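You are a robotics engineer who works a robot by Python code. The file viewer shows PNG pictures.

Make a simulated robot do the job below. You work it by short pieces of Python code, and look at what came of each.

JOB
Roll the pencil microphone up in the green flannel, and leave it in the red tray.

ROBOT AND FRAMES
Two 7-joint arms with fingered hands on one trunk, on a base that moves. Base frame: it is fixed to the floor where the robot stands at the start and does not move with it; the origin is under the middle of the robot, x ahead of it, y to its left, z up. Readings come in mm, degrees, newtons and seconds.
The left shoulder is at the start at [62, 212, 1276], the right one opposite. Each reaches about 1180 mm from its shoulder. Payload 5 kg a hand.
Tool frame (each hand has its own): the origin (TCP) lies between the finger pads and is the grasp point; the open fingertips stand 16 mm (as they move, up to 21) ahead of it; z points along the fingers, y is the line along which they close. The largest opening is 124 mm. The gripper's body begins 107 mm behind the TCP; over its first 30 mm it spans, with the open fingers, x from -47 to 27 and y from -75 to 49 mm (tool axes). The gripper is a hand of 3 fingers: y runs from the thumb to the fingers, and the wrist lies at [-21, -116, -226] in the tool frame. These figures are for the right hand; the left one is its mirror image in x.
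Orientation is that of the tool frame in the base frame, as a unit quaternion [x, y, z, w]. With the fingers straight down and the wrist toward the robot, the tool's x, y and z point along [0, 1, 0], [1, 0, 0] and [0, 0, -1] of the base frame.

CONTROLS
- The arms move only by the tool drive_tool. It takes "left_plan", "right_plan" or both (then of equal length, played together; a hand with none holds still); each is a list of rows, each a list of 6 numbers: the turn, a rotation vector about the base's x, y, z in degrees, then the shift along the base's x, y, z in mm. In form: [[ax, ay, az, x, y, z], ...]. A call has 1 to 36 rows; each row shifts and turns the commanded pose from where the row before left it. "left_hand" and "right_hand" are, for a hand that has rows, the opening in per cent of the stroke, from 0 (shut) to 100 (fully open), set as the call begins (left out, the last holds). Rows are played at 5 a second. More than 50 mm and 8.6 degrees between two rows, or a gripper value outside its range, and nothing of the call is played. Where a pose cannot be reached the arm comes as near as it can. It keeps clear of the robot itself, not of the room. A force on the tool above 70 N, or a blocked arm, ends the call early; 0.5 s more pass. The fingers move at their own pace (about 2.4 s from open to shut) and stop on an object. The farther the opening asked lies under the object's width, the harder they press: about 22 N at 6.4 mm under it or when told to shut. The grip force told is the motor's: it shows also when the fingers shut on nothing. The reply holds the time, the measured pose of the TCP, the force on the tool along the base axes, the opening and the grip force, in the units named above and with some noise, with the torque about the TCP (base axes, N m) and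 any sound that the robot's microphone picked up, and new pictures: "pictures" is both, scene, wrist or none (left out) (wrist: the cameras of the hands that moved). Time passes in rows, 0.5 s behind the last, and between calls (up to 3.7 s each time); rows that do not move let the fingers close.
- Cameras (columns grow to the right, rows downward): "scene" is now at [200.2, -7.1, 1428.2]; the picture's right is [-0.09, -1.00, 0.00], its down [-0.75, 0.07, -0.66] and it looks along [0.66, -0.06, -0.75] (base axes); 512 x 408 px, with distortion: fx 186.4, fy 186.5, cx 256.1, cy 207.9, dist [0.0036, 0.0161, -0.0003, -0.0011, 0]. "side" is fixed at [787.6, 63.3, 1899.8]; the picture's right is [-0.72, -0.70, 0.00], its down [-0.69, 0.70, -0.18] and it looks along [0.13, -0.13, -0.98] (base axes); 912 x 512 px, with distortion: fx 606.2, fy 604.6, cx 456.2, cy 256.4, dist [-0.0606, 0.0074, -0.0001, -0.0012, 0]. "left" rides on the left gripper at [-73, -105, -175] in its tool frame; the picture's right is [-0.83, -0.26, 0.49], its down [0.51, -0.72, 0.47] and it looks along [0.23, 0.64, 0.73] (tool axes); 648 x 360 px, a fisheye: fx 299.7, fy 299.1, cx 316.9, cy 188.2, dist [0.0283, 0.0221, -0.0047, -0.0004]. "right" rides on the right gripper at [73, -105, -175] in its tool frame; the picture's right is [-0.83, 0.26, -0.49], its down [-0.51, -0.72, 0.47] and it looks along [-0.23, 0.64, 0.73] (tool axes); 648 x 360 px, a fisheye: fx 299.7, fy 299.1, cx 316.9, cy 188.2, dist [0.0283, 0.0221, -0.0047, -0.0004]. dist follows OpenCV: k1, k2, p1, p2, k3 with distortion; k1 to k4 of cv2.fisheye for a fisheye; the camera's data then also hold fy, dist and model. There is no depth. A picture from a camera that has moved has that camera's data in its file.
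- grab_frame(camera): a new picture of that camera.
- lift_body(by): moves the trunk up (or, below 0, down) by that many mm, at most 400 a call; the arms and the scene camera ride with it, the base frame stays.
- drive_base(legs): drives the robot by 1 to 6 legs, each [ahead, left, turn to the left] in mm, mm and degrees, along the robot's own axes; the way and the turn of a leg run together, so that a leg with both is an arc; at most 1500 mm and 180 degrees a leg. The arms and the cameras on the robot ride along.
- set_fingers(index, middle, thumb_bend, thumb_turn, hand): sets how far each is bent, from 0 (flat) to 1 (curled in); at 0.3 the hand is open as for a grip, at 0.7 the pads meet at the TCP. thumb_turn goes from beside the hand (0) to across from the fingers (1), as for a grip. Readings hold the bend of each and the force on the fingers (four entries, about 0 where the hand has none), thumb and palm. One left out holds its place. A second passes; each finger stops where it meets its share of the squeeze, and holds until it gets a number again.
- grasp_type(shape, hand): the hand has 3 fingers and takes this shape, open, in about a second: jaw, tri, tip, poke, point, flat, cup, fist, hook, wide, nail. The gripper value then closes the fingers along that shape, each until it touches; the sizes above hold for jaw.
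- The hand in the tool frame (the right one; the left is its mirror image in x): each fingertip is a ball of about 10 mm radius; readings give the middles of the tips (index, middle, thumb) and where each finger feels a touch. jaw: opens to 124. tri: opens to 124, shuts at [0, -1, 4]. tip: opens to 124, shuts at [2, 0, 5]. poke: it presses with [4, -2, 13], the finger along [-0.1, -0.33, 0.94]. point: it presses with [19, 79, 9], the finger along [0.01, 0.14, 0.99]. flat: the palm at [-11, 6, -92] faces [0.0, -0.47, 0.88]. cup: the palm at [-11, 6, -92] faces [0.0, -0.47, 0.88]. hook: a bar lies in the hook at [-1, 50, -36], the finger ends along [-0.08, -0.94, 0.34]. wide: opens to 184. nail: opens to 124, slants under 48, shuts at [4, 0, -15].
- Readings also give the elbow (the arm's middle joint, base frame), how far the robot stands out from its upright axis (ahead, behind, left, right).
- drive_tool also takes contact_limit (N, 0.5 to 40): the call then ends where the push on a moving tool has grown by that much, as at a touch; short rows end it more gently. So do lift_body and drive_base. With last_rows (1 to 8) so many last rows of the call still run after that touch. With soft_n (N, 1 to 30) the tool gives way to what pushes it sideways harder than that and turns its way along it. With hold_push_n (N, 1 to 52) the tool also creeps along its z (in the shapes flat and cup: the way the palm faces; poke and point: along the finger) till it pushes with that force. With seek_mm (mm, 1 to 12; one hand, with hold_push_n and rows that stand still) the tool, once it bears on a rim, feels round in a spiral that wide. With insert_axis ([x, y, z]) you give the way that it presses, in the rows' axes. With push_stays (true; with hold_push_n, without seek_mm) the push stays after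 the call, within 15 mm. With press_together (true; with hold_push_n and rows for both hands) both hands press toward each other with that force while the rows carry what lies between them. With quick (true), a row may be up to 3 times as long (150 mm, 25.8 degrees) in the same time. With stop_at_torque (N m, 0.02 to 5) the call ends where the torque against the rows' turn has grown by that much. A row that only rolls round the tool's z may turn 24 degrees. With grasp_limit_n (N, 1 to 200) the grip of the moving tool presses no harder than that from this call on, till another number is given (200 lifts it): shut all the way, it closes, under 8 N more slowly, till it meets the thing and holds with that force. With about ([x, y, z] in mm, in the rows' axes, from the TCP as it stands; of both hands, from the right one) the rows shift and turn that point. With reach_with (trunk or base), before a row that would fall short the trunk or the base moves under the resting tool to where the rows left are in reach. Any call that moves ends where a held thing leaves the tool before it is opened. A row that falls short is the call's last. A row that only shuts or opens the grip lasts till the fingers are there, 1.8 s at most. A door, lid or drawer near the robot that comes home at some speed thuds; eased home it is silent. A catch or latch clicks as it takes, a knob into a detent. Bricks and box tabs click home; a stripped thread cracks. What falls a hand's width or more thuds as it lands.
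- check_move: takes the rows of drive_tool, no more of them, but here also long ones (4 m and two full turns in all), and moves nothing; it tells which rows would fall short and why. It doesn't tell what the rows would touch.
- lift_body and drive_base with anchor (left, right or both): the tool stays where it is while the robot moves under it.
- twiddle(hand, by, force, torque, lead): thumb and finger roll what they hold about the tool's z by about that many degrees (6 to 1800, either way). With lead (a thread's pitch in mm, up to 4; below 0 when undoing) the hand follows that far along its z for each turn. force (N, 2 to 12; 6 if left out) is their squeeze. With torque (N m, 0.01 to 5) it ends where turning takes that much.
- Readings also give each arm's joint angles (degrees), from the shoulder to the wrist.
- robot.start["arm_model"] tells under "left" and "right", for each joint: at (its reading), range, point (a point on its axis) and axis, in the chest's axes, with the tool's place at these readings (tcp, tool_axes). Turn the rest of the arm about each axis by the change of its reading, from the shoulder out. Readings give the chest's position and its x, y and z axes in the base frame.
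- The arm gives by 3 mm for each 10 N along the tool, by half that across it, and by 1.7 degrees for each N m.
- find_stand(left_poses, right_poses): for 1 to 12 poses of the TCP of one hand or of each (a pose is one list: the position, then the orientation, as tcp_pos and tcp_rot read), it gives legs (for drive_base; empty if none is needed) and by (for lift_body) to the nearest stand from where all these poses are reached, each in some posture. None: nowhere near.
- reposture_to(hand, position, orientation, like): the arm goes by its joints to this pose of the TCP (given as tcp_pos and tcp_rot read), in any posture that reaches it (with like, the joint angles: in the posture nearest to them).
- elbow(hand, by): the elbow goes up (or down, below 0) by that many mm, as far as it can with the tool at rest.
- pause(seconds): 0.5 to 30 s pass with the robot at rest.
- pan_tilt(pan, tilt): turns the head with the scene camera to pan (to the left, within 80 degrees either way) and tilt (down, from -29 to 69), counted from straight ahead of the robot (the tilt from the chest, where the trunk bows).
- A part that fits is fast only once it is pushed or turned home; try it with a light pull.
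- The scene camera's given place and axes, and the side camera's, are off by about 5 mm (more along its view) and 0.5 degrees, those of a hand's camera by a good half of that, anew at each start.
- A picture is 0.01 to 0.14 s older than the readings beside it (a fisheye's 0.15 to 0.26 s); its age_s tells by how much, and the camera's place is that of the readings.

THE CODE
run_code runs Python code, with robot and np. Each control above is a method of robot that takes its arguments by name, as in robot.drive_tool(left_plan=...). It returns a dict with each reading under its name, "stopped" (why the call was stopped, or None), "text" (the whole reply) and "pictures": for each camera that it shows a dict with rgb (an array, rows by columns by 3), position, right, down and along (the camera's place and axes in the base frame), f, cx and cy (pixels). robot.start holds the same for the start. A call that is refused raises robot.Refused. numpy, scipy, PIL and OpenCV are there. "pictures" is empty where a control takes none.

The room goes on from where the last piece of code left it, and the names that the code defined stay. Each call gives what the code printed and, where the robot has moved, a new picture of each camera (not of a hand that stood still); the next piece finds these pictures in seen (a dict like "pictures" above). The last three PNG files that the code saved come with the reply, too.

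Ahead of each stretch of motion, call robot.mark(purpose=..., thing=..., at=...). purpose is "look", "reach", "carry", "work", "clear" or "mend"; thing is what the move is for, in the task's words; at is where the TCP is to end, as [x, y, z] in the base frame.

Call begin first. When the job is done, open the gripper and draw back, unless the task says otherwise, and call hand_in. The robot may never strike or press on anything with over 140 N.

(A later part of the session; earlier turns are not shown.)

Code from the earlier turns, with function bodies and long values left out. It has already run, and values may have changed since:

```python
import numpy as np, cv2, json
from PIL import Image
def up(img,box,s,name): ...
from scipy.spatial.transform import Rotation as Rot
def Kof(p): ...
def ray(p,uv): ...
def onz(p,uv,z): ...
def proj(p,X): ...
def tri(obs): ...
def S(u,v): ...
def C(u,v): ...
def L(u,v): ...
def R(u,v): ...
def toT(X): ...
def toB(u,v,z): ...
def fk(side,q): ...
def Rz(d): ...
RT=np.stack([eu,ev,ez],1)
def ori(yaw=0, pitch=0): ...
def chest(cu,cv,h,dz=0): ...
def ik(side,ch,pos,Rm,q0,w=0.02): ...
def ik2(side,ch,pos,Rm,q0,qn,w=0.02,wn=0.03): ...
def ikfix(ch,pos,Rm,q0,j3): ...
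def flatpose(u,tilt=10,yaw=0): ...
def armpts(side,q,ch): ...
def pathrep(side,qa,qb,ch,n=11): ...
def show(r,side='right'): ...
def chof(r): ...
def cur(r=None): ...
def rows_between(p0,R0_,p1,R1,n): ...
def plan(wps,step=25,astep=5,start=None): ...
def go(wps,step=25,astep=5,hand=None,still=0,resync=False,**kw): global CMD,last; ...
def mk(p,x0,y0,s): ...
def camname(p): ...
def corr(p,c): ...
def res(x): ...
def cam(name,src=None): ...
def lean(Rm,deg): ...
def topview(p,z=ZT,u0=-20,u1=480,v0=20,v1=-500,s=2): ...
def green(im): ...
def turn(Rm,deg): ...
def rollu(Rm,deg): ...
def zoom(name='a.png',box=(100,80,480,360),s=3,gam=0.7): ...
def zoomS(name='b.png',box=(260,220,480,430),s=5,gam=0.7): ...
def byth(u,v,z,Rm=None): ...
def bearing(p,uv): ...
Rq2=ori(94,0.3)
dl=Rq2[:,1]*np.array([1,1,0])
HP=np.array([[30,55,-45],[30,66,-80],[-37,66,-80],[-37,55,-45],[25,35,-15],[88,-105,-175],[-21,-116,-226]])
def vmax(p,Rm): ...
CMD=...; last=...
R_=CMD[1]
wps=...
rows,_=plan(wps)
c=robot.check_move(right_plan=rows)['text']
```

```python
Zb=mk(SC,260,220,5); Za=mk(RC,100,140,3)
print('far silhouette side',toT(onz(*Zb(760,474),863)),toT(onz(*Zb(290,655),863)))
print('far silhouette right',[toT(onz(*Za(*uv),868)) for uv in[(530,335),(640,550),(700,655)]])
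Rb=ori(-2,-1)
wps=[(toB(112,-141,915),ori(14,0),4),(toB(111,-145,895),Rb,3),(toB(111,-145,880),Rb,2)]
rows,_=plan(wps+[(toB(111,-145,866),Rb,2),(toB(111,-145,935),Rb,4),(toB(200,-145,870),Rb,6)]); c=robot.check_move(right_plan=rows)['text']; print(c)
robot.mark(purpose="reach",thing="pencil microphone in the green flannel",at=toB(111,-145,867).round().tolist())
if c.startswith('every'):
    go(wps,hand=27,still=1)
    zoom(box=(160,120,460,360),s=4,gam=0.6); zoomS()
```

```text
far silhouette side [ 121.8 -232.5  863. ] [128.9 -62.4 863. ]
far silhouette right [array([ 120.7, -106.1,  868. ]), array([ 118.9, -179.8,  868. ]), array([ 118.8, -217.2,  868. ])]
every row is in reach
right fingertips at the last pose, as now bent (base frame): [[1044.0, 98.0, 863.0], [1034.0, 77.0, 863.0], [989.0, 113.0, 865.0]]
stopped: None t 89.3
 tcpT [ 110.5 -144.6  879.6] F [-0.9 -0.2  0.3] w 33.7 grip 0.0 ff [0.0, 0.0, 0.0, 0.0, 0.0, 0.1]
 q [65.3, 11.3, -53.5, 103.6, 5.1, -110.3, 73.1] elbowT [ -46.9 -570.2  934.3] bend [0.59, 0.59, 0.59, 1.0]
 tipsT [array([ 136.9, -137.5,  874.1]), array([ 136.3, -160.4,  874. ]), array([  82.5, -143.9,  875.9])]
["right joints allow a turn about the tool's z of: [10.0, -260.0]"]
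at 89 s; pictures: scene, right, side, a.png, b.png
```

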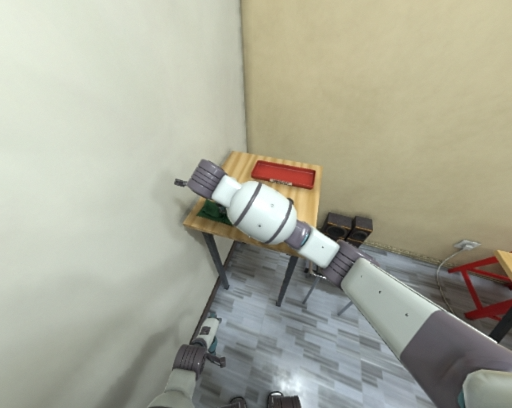

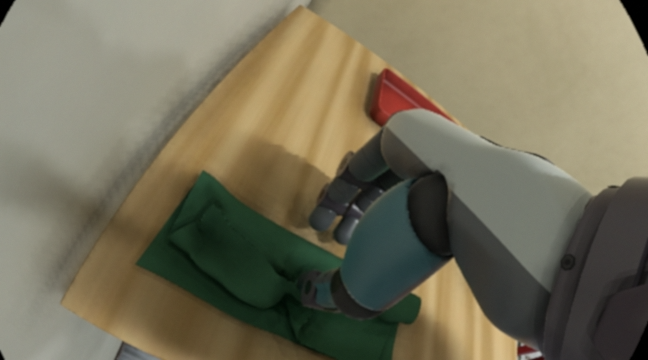

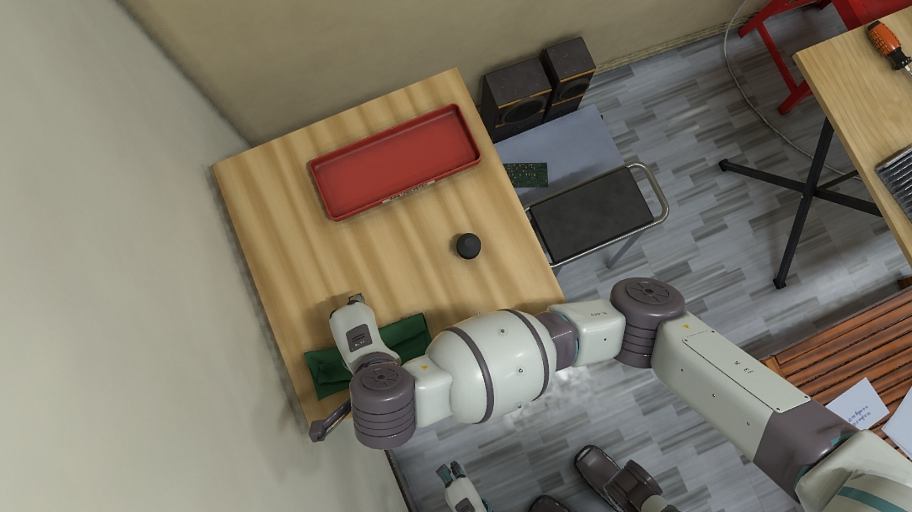

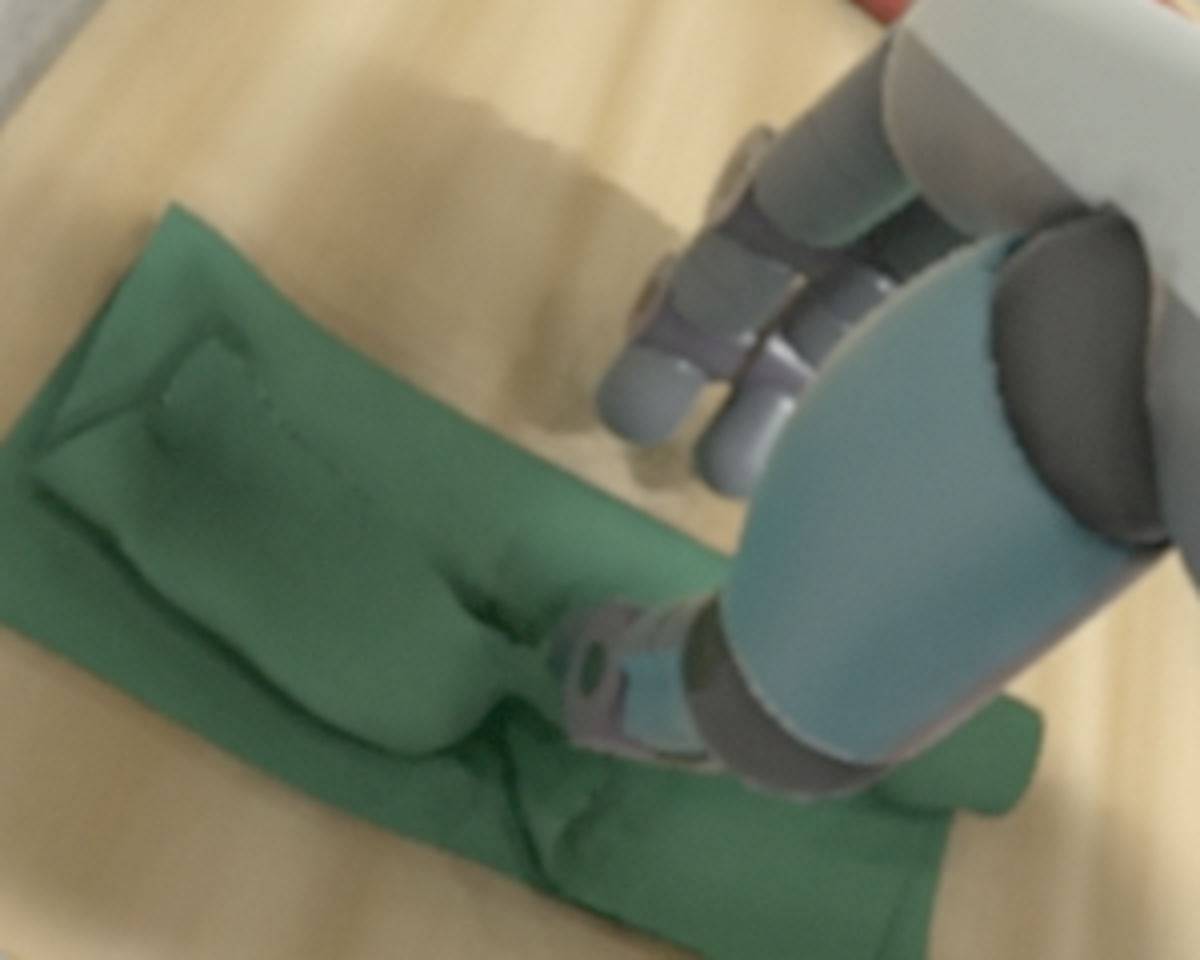

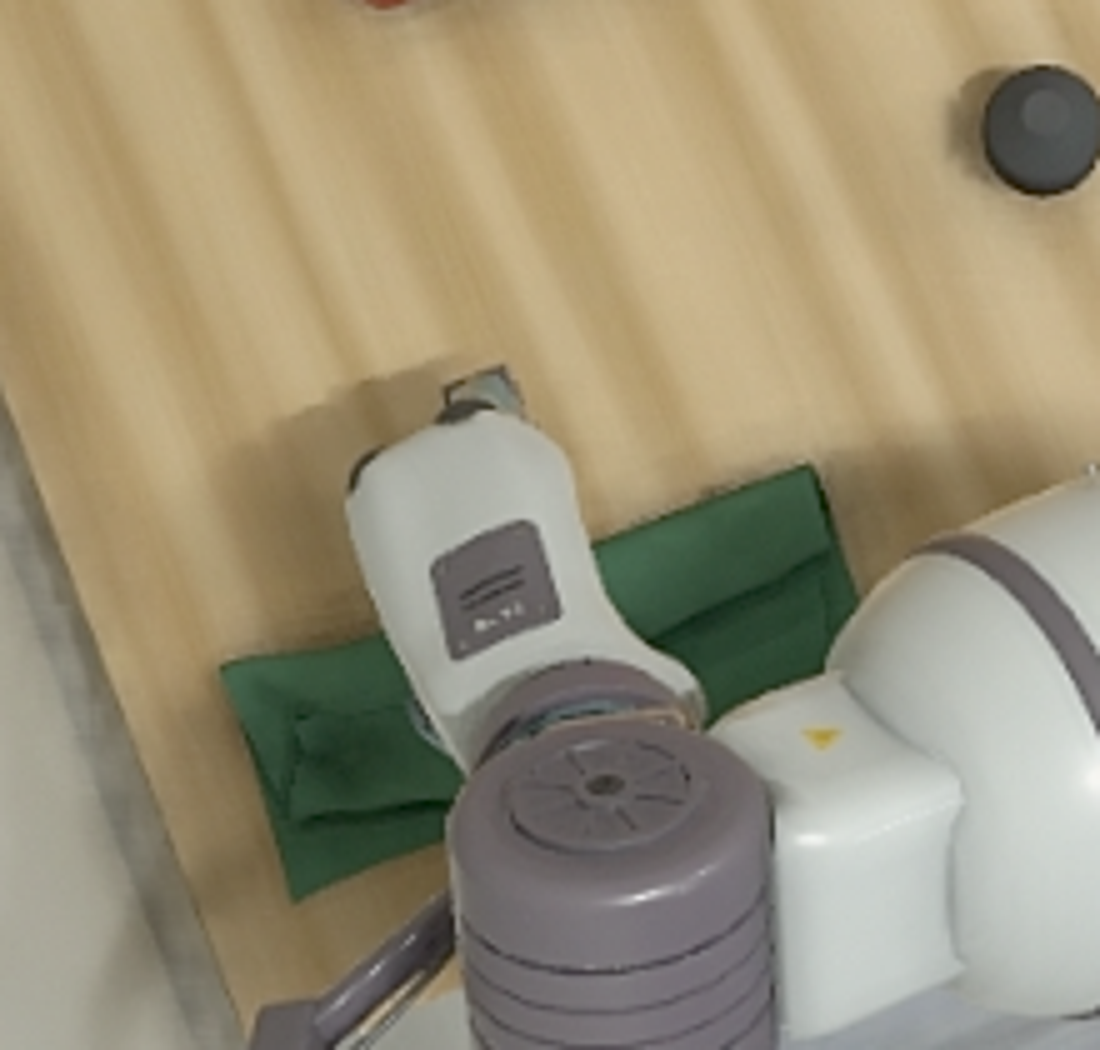

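```python
last=robot.elbow(hand='right',by=170); show(last)
Rb=ori(-2,-2)
go([(toB(109,-158,879),Rb,2),(toB(108,-158,869),Rb,2)])
go([(toB(108,-158,866.5),Rb,1)],still=1,hold_push_n=2.5); CMD=[cur()[0],Rb]
last=robot.drive_tool(right_plan=[[0.]*6]*4,right_hand=0,grasp_limit_n=15); show(last)
print(last['right_fingertips'],[l for l in last['text'].split('\n') if 'touch' in l])
zoom(box=(160,120,460,360),s=4,gam=0.6)
```

```text
stopped: None t 91.0
 tcpT [ 111.  -144.8  878.1] F [-0.4 -0.1 -0.1] w 33.7 grip 0.0 ff [0.1, 0.1, 0.0, 0.0, 0.0, 0.0]
 q [90.0, 20.9, -83.4, 103.5, 32.7, -101.0, 100.3] elbowT [  63.5 -602.6 1098.6] bend [0.59, 0.59, 0.59, 1.0]
 tipsT [array([ 137.5, -137.7,  872.7]), array([ 136.8, -160.6,  872.5]), array([  83.1, -144.2,  874.3])]
stopped: None t 92.2
 tcpT [ 108.1 -156.4  868.6] F [ 0.1 -0.5  0.1] w 33.7 grip 0.1 ff [0.0, 0.1, 0.0, 0.0, 0.0, 0.0]
 q [88.7, 22.4, -83.1, 104.7, 32.5, -100.4, 100.5] elbowT [  63.3 -616.4 1089.1] bend [0.59, 0.59, 0.59, 1.0]
 tipsT [array([ 134.5, -149.4,  862.8]), array([ 133.8, -172.3,  862.6]), array([  80.1, -155.8,  865.2])]
["right joints allow a turn about the tool's z of: [70.0, -260.0]"]
stopped: None t 92.8
 tcpT [ 107.8 -157.4  866.4] F [ 0.4 -0.3  5.4] w 33.2 grip 0.0 ff [5.3, 0.0, 0.0, 0.0, 0.0, 0.1]
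 q [88.5, 22.4, -83.1, 104.6, 32.1, -100.3, 100.6] elbowT [  62.2 -616.3 1086.7] bend [0.6, 0.59, 0.59, 1.0]
 tipsT [array([ 134.2, -150.5,  860.8]), array([ 133.4, -173.4,  860.5]), array([  79.8, -156.7,  862.8])]
["right joints allow a turn about the tool's z of: [70.0, -260.0]"]
stopped: None t 94.6
 tcpT [ 107.7 -157.   866.8] F [ 1.  -1.3  5.6] w 14.6 grip 14.8 ff [0.6, 0.2, 0.1, 0.0, 0.7, 0.1]
 q [88.6, 22.3, -83.0, 104.6, 32.2, -100.4, 100.5] elbowT [  60.7 -615.2 1087.7] bend [0.65, 0.65, 0.63, 1.0]
 tipsT [array([ 123.8, -147.9,  861.3]), array([ 123.1, -173.3,  860.1]), array([  83. , -156.2,  864.1])]
[[9.7, 15.9, 5.1], [-15.8, 16.1, 6.1], [-0.1, -24.6, 3.5]] ['right_touch: [[11.4, 10.0, 9.5], -, [-0.3, -14.8, 3.5]]']
at 95 s; pictures: scene, right, side, a.png
```

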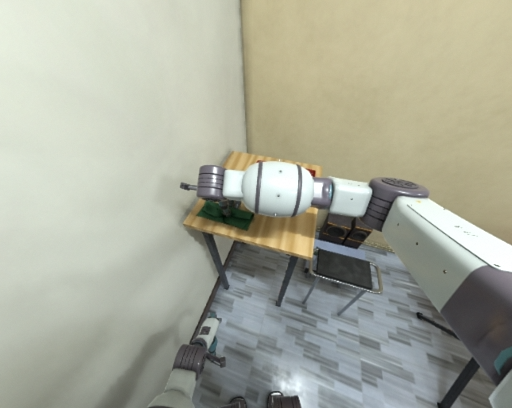

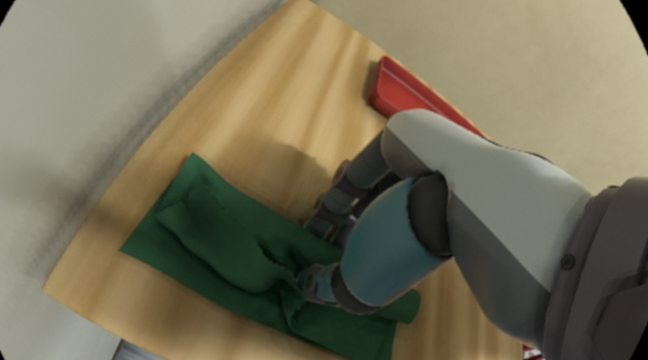

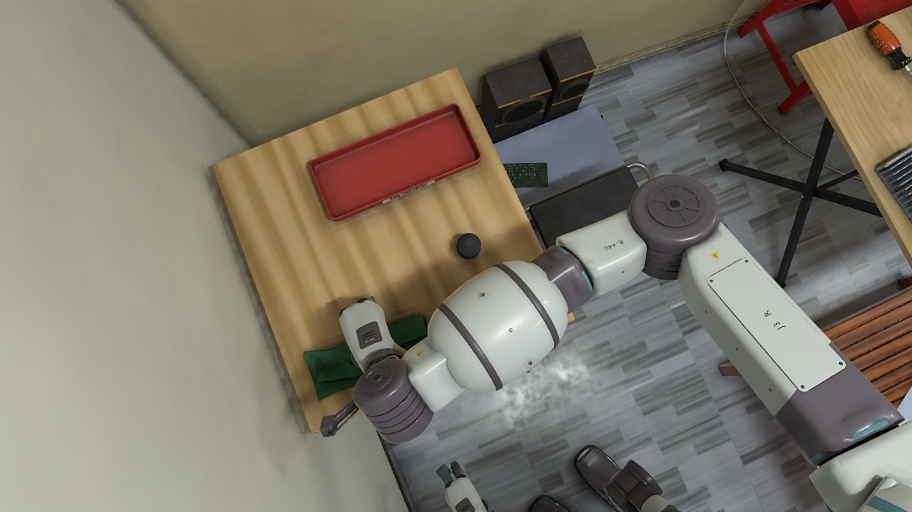

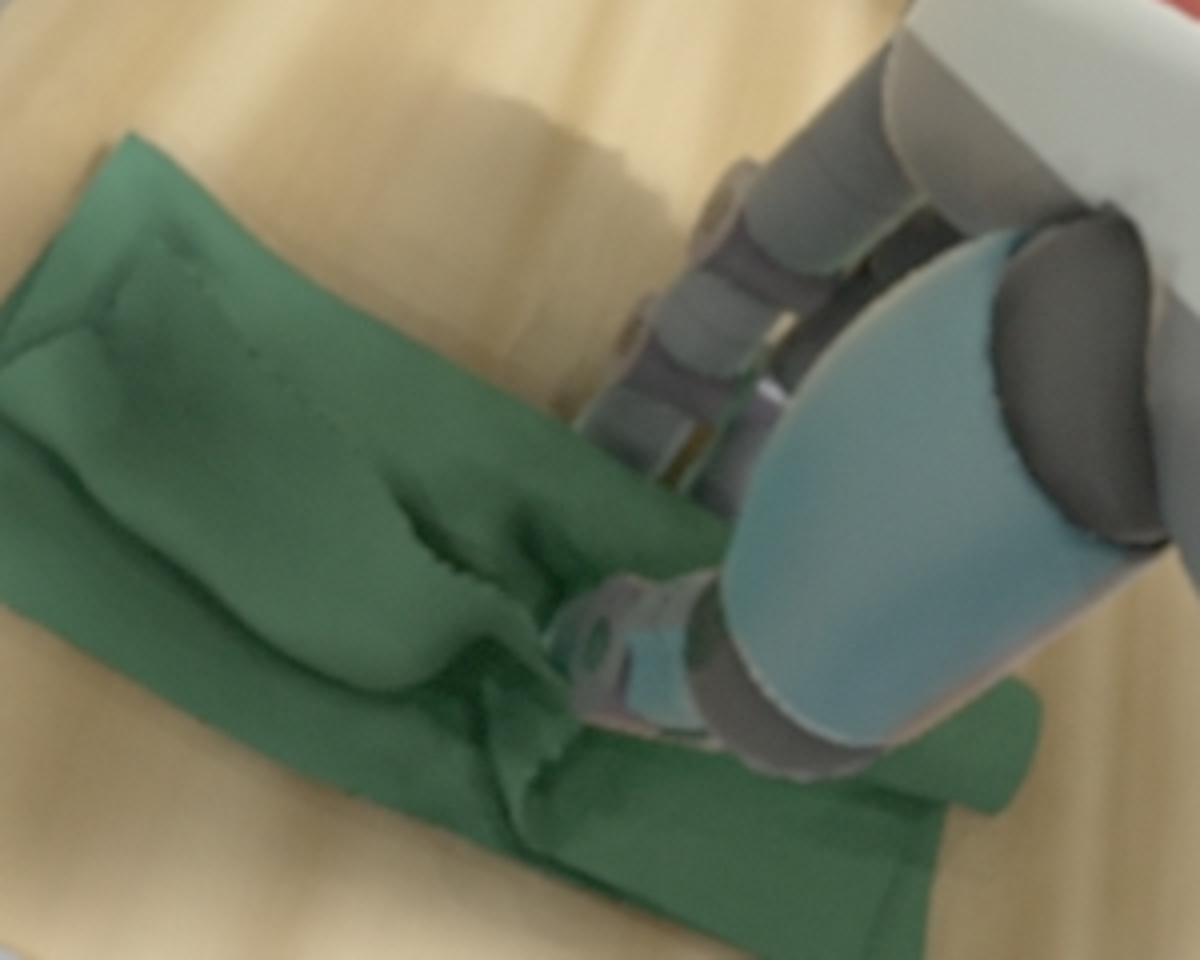

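```python
robot.mark(purpose="carry",thing="pencil microphone in the green flannel, back from the table's edge",at=toB(195,-160,868).round().tolist())
go([(toB(107,-157,886),Rb,3)],still=4)
print(np.array(last['right_moment'])@RT*1000,last['right_fingertips'])
zoom(box=(120,120,460,360),s=3,gam=0.6); zoomS()
```

```text
stopped: None t 96.0
 tcpT [ 107.4 -156.7  883.9] F [ 0.5  0.1 -1.5] w 14.3 grip 14.5 ff [0.4, 0.2, 0.0, 0.0, 0.7, 0.0]
 q [89.2, 22.3, -81.9, 105.5, 33.2, -101.8, 100.0] elbowT [  65.  -614.5 1094.3] bend [0.65, 0.65, 0.63, 1.0]
 tipsT [array([ 123.4, -147.6,  878.3]), array([ 122.7, -173.1,  877.2]), array([  82.7, -156. ,  881.3])]
["right joints allow a turn about the tool's z of: [70.0, -260.0]"]
[13.  -5.5 20. ] [[9.7, 15.9, 5.1], [-15.8, 16.1, 6.1], [-0.1, -24.6, 3.5]]
at 96 s; pictures: scene, right, side, a.png, b.png
```

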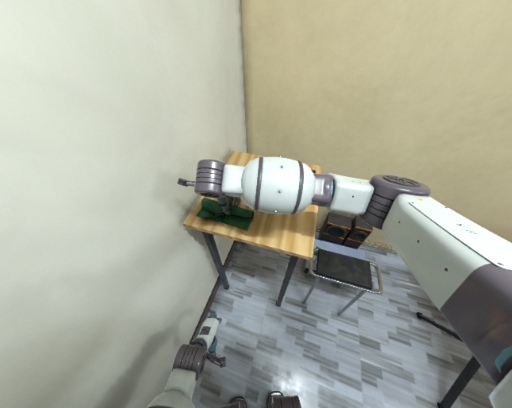

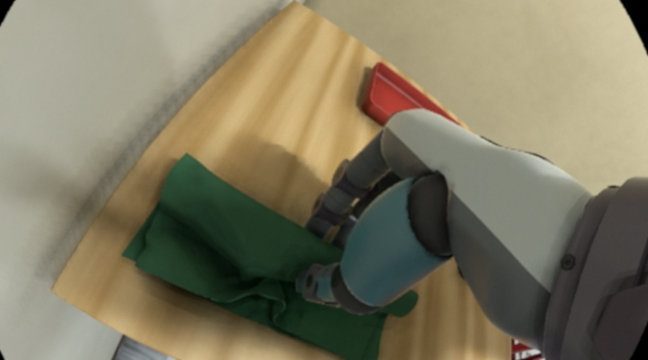

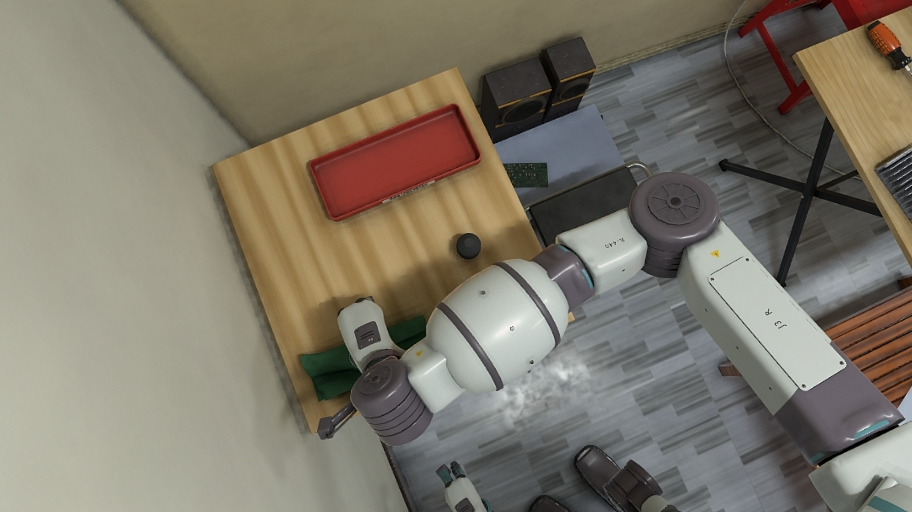

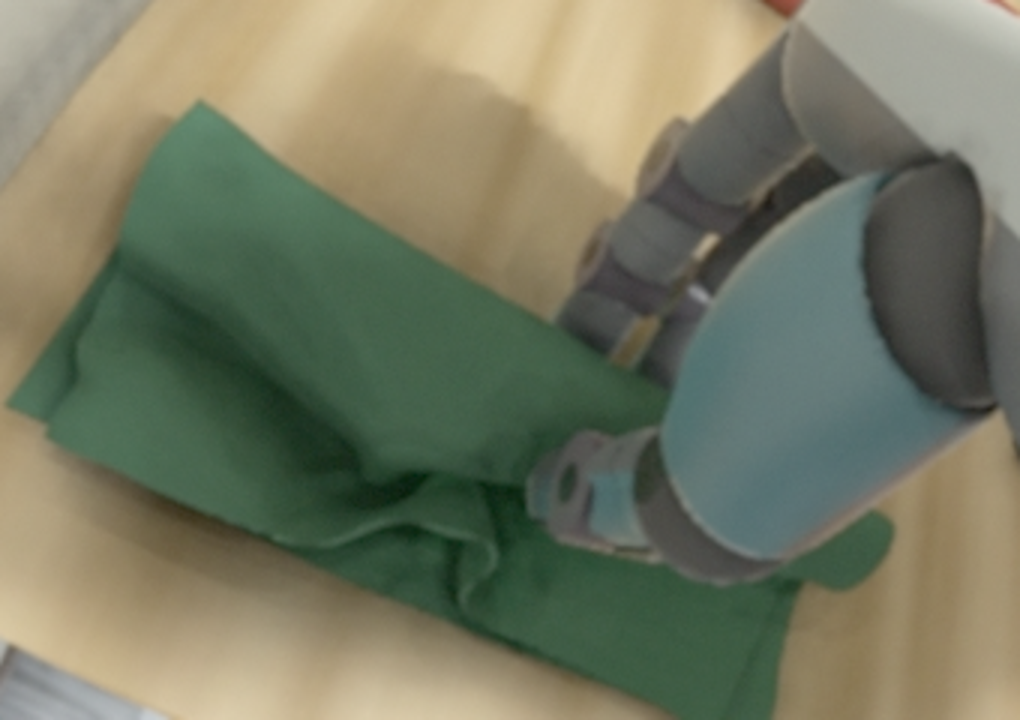

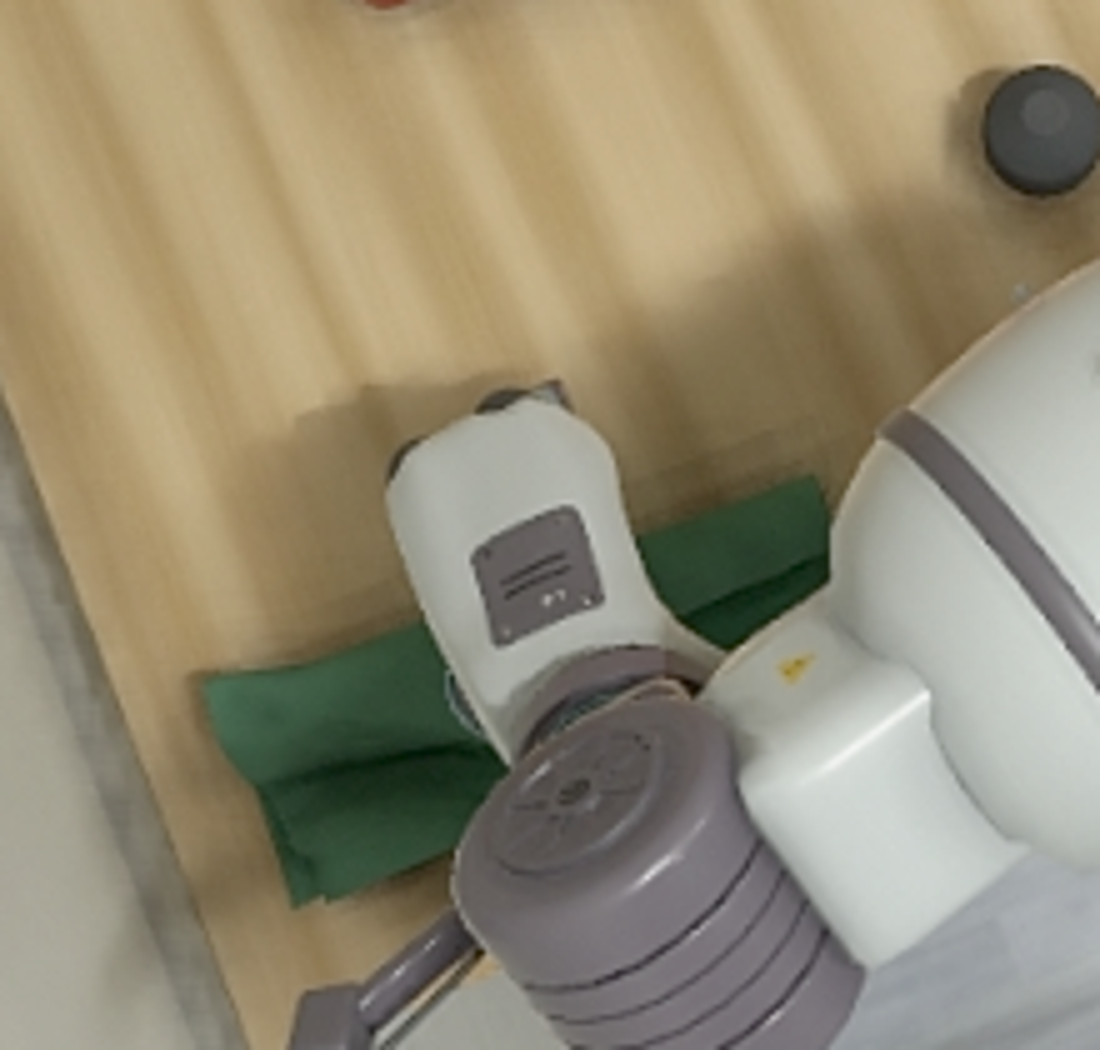

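```python
Rb2=ori(-0.5,-2)
rows,end=plan([(toB(118,-157,902),Rb,2),(toB(145,-156,905),Rb2,2),(toB(172,-155,892),Rb2,2),(toB(192,-155,875),Rb2,2)])
go([(toB(118,-157,902),Rb,2),(toB(145,-156,905),Rb2,2),(toB(172,-155,892),Rb2,2),(toB(192,-155,875),Rb2,2),(toB(195,-155,868),Rb2,2)],still=2)
zoom(box=(120,120,460,360),s=3,gam=0.6); zoomS(box=(260,200,480,410))
```

```text
stopped: None t 98.5
 tcpT [ 195.5 -154.9  868.9] F [-0.  -0.4  3.3] w 14.3 grip 14.4 ff [0.4, 0.2, 0.1, 0.1, 0.6, 0.0]
 q [90.7, 23.0, -81.6, 94.6, 33.9, -92.1, 92.0] elbowT [  69.1 -617.5 1105.2] bend [0.66, 0.65, 0.63, 1.0]
 tipsT [array([ 211.4, -145.4,  863.3]), array([ 211.2, -170.9,  862.2]), array([ 170.8, -154.7,  866.3])]
["right joints allow a turn about the tool's z of: [90.0, -240.0]"]
at 99 s; pictures: scene, right, side, a.png, b.png
```

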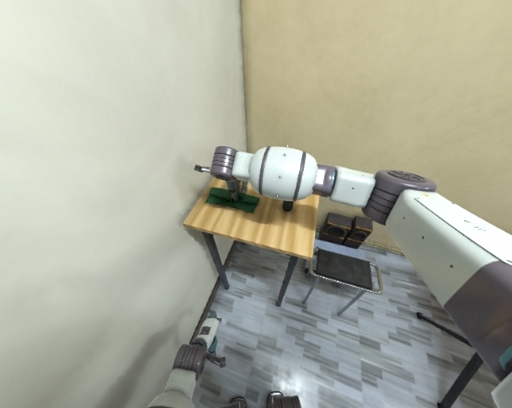

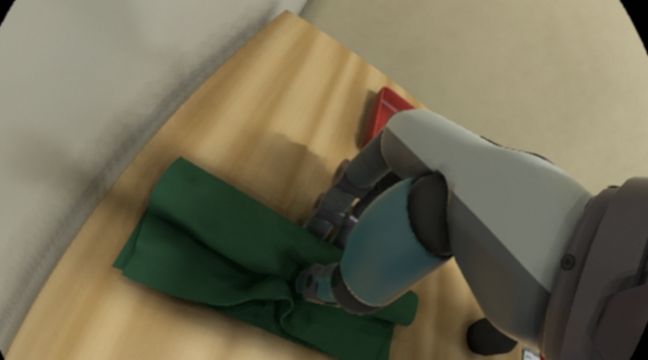

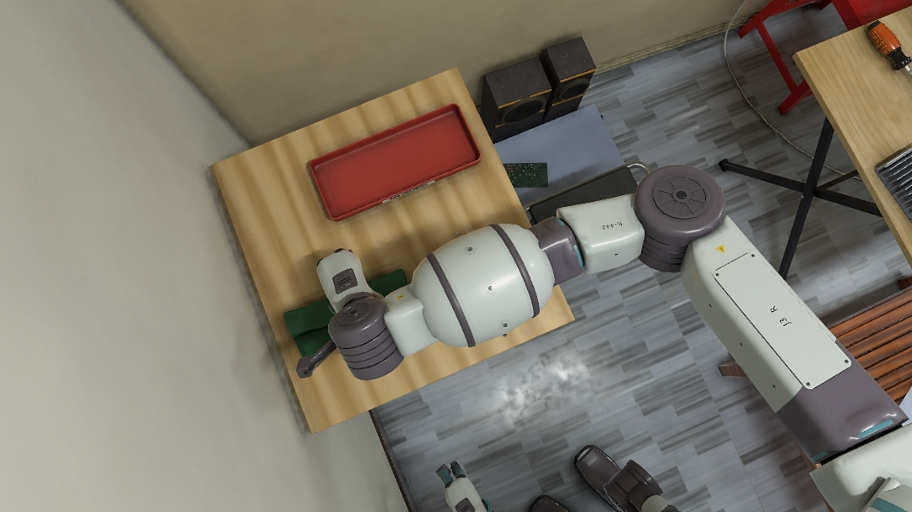

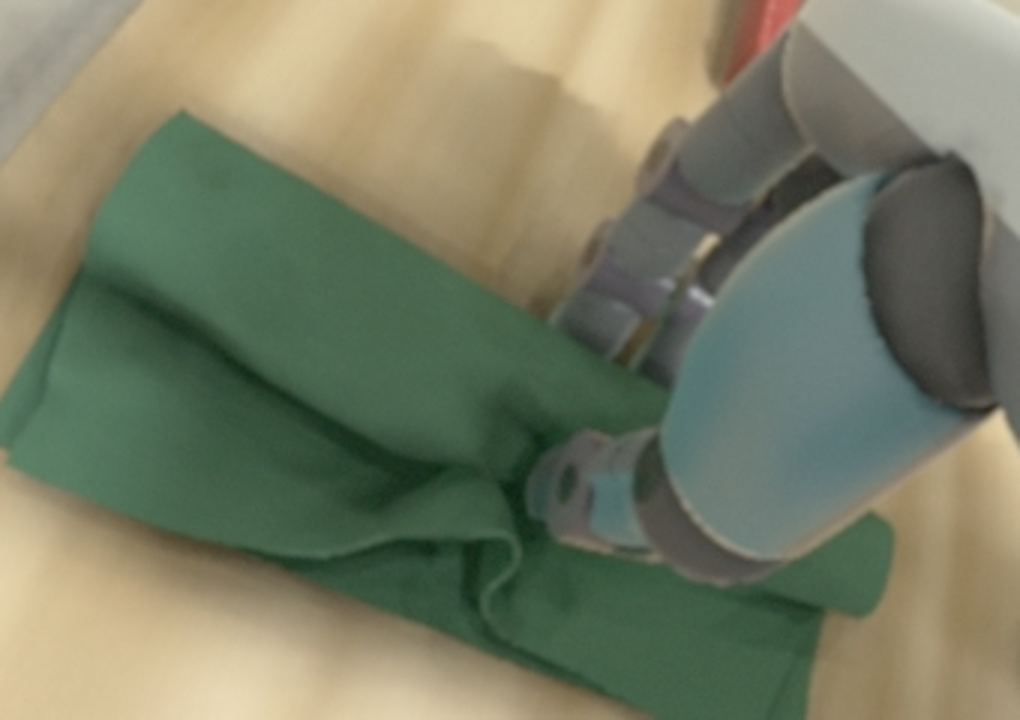

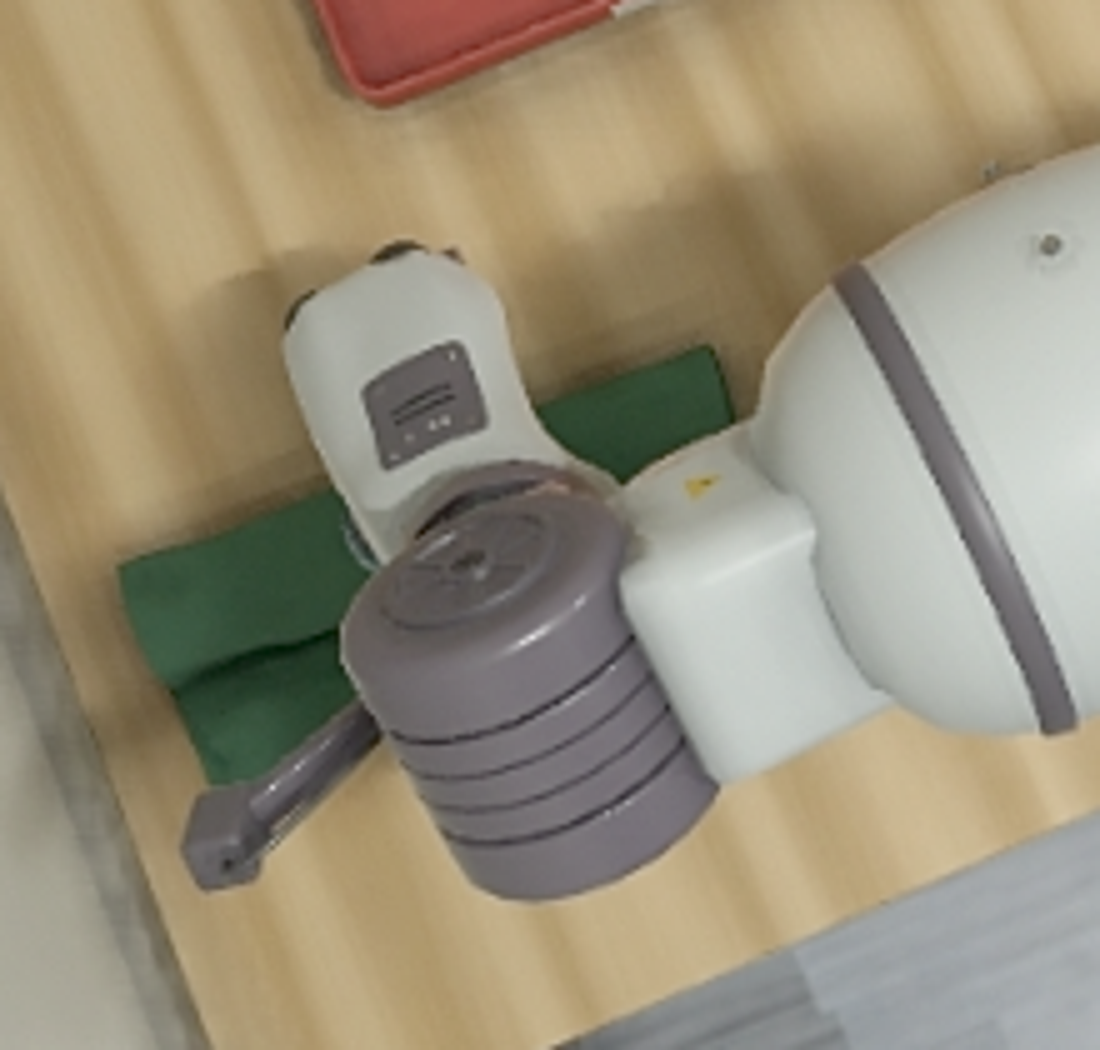

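```python
robot.mark(purpose="reach",thing="pencil microphone in the green flannel, to roll it with the flat hand",at=toB(120,-165,805).round().tolist())
wps=[(toB(192,-155,870),Rb2,2),(toB(192,-155,900),Rb2,2),(toB(165,-162,908),ori(7,12),3),(toB(135,-170,902),ori(14,24),3)]
rows,_=plan(wps); c=robot.check_move(right_plan=rows)['text']; print(c)
if c.startswith('every'):
    go(wps,hand=30)
    last=robot.grasp_type(shape='flat',hand='right'); show(last); print(last['right_fingertips'])
    zoom(box=(0,0,648,360),s=2,gam=0.7); zoomS(box=(260,200,480,410))
    g=robot.grab_frame(camera='scene')['pictures']['scene']; up(g['rgb'],(170,140,300,250),8,'c.png')
```

```text
every row is in reach
right fingertips at the last pose, as now bent (base frame): [[964.0, 109.0, 902.0], [961.0, 84.0, 901.0], [925.0, 106.0, 886.0]]
stopped: None t 101.0
 tcpT [ 135.2 -169.4  900.9] F [ 1.1 -0.2  0.6] w 37.4 grip 0.1 ff [0.0, 0.1, 0.0, 0.0, 0.0, 0.0]
 q [91.5, 28.4, -94.0, 114.9, 5.3, -93.3, 97.6] elbowT [  70.6 -658.  1108.5] bend [0.58, 0.58, 0.58, 1.0]
 tipsT [array([ 159.2, -153.3,  907. ]), array([ 165.6, -178.6,  907.9]), array([ 110.6, -175.4,  885.3])]
["right joints allow a turn about the tool's z of: [30.0, -100.0]"]
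stopped: None t 101.9
 tcpT [ 135.3 -169.2  901. ] F [-0.4 -0.1 -0.2] w 118.8 grip 0.0 ff [0.1, 0.1, 0.0, 0.0, 0.0, 0.1]
 q [91.5, 28.3, -94.0, 114.8, 5.4, -93.3, 97.6] elbowT [  70.6 -658.  1108.5] bend [0.02, 0.02, 0.34, 0.08]
 tipsT [array([ 223.1, -131.6,  974.7]), array([ 243.1, -159. ,  971.7]), array([ 157.1, -104.7,  979.9])]
[[16.1, 116.1, -28.5], [-15.2, 126.8, -20.6], [58.0, 65.5, -56.7]]
at 102 s; pictures: scene, right, side, a.png, b.png, c.png
```

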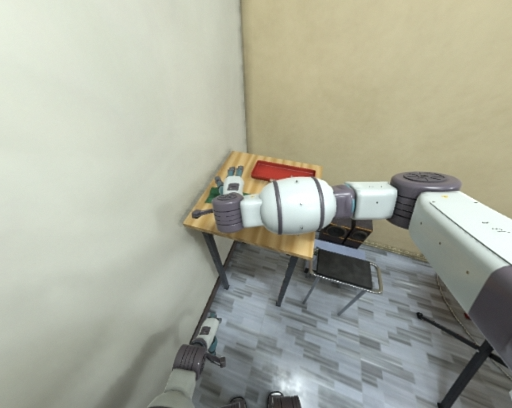

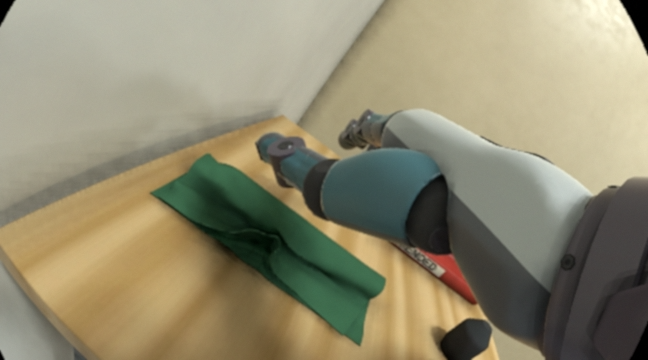

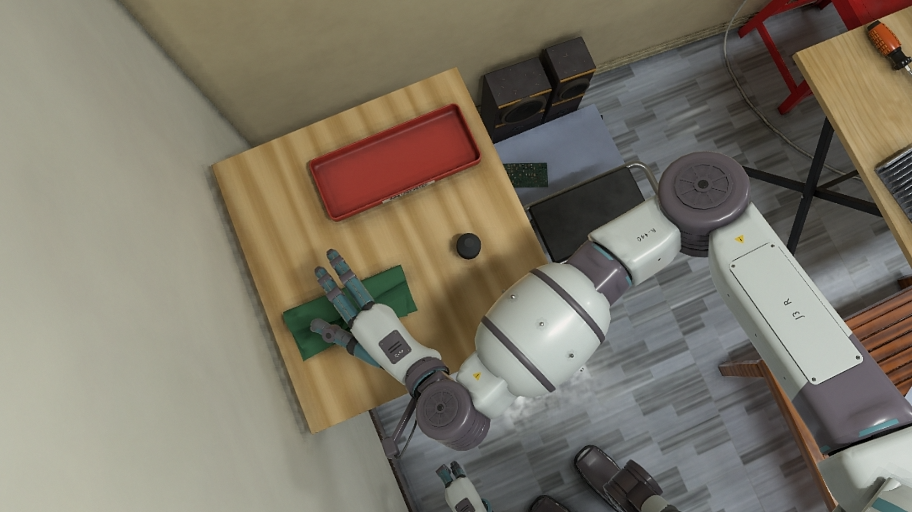

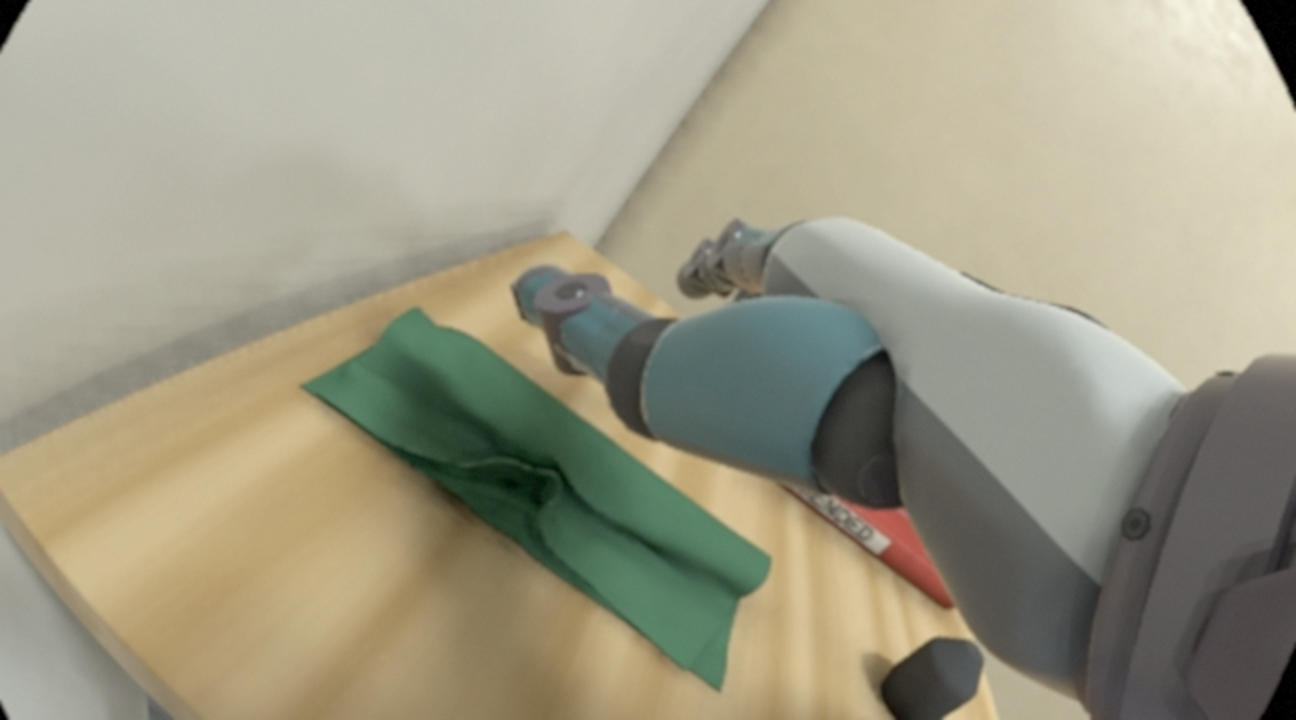

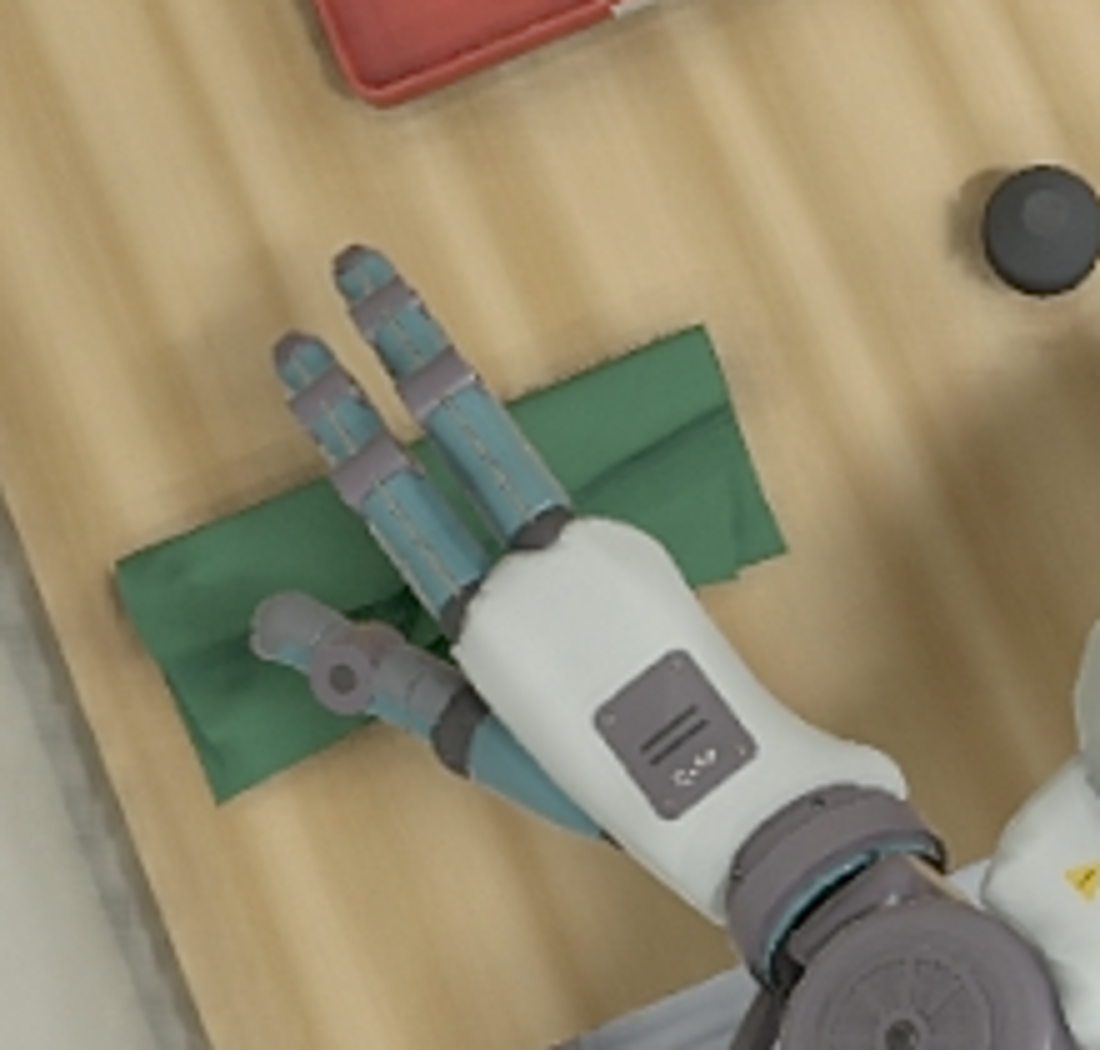

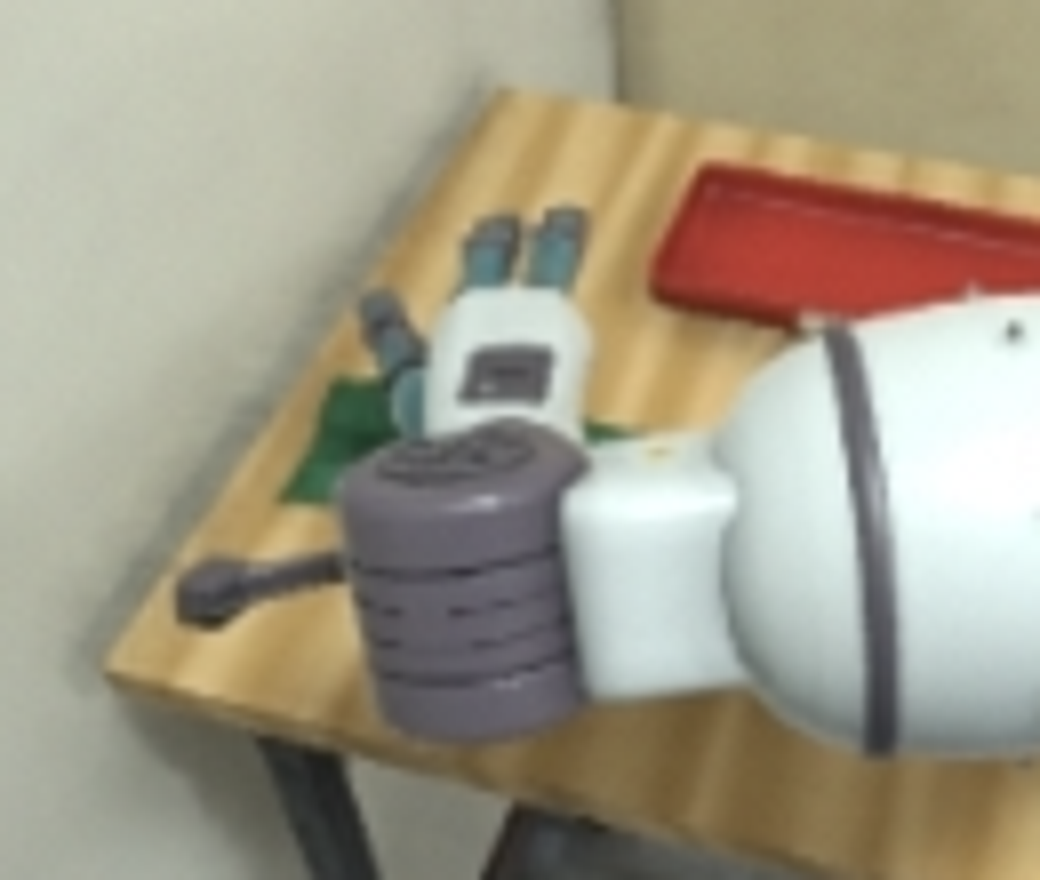

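```python
Zb=mk(SC,260,200,5)
for n,(uv,z) in dict(farL=((117,568),863),farL2=((290,492),863),farR2=((560,383),863),farR=((702,324),863),nl=((218,803),852),nr=((788,551),852),flapR=((738,577),853),valleyR=((650,452),856),valleyL=((230,650),856)).items(): print(n,toT(onz(*Zb(*uv),z)))
Za=mk(RC,0,0,2)
for n,o in dict(nl=[Za(301,386),Zb(218,803)],nr=[Za(721,689),Zb(788,551)]).items():
    X,e=tri(o);print(n,toT(X),e)
TIPM=np.array([-15.2,126.8,-20.6]);TIPI=np.array([16.1,116.1,-28.5])
def flatR(yaw,pitch): return RT@Rot.from_euler('y',28-pitch,degrees=True).as_matrix()@Rz(yaw)@RT.T@ori(0,28)
Rfl=flatR(10,26)
MID=np.array([0,121.5,-24.5])
def bymid(u,v,z,Rm=None): return toB(u,v,z)-(Rfl if Rm is None else Rm)@MID
p=bymid(215,-140,884)
for n,h in dict(I=TIPI,M=TIPM,thumb=[58,65.5,-56.7],palm=[-11,6,-92],cam=[73,-105,-175],wrist=[-21,-116,-226]).items(): print(n,toT(p+Rfl@np.array(h)))
rows,_=plan([(bymid(215,-140,900),Rfl),(bymid(215,-140,884),Rfl),(bymid(325,-140,878),Rfl),(bymid(70,-140,888),Rfl)],step=30); print(len(rows),robot.check_move(right_plan=rows)['text'])
```

```text
farL [212.  -30.8 863. ]
farL2 [212.6 -95.2 863. ]
farR2 [ 210.5 -194.9  863. ]
farR [ 210.  -247.9  863. ]
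nl [124.8 -31.5 852. ]
nr [ 126.6 -244.1  852. ]
flapR [ 125.1 -224.9  853. ]
valleyR [ 177.  -213.9  856. ]
valleyL [171.3 -55.1 856. ]
nl [126.  -31.1 845.4] [1.1, 1.1]
nr [ 126.1 -245.   850.3] [1.1, 1.1]
I [ 205.7 -125.3  885.3]
M [ 224.  -153.8  882.7]
thumb [141.5 -94.1 888.7]
palm [  85.5 -174.   893.9]
cam [ -63.1 -115.1  920.3]
wrist [ -78.5 -213.5  960.7]
17 every row is in reach
right fingertips at the last pose, as now bent (base frame): [[895.0, 172.0, 887.0], [901.0, 139.0, 884.0], [847.0, 225.0, 891.0]]
at 102 s; pictures: scene, side
```

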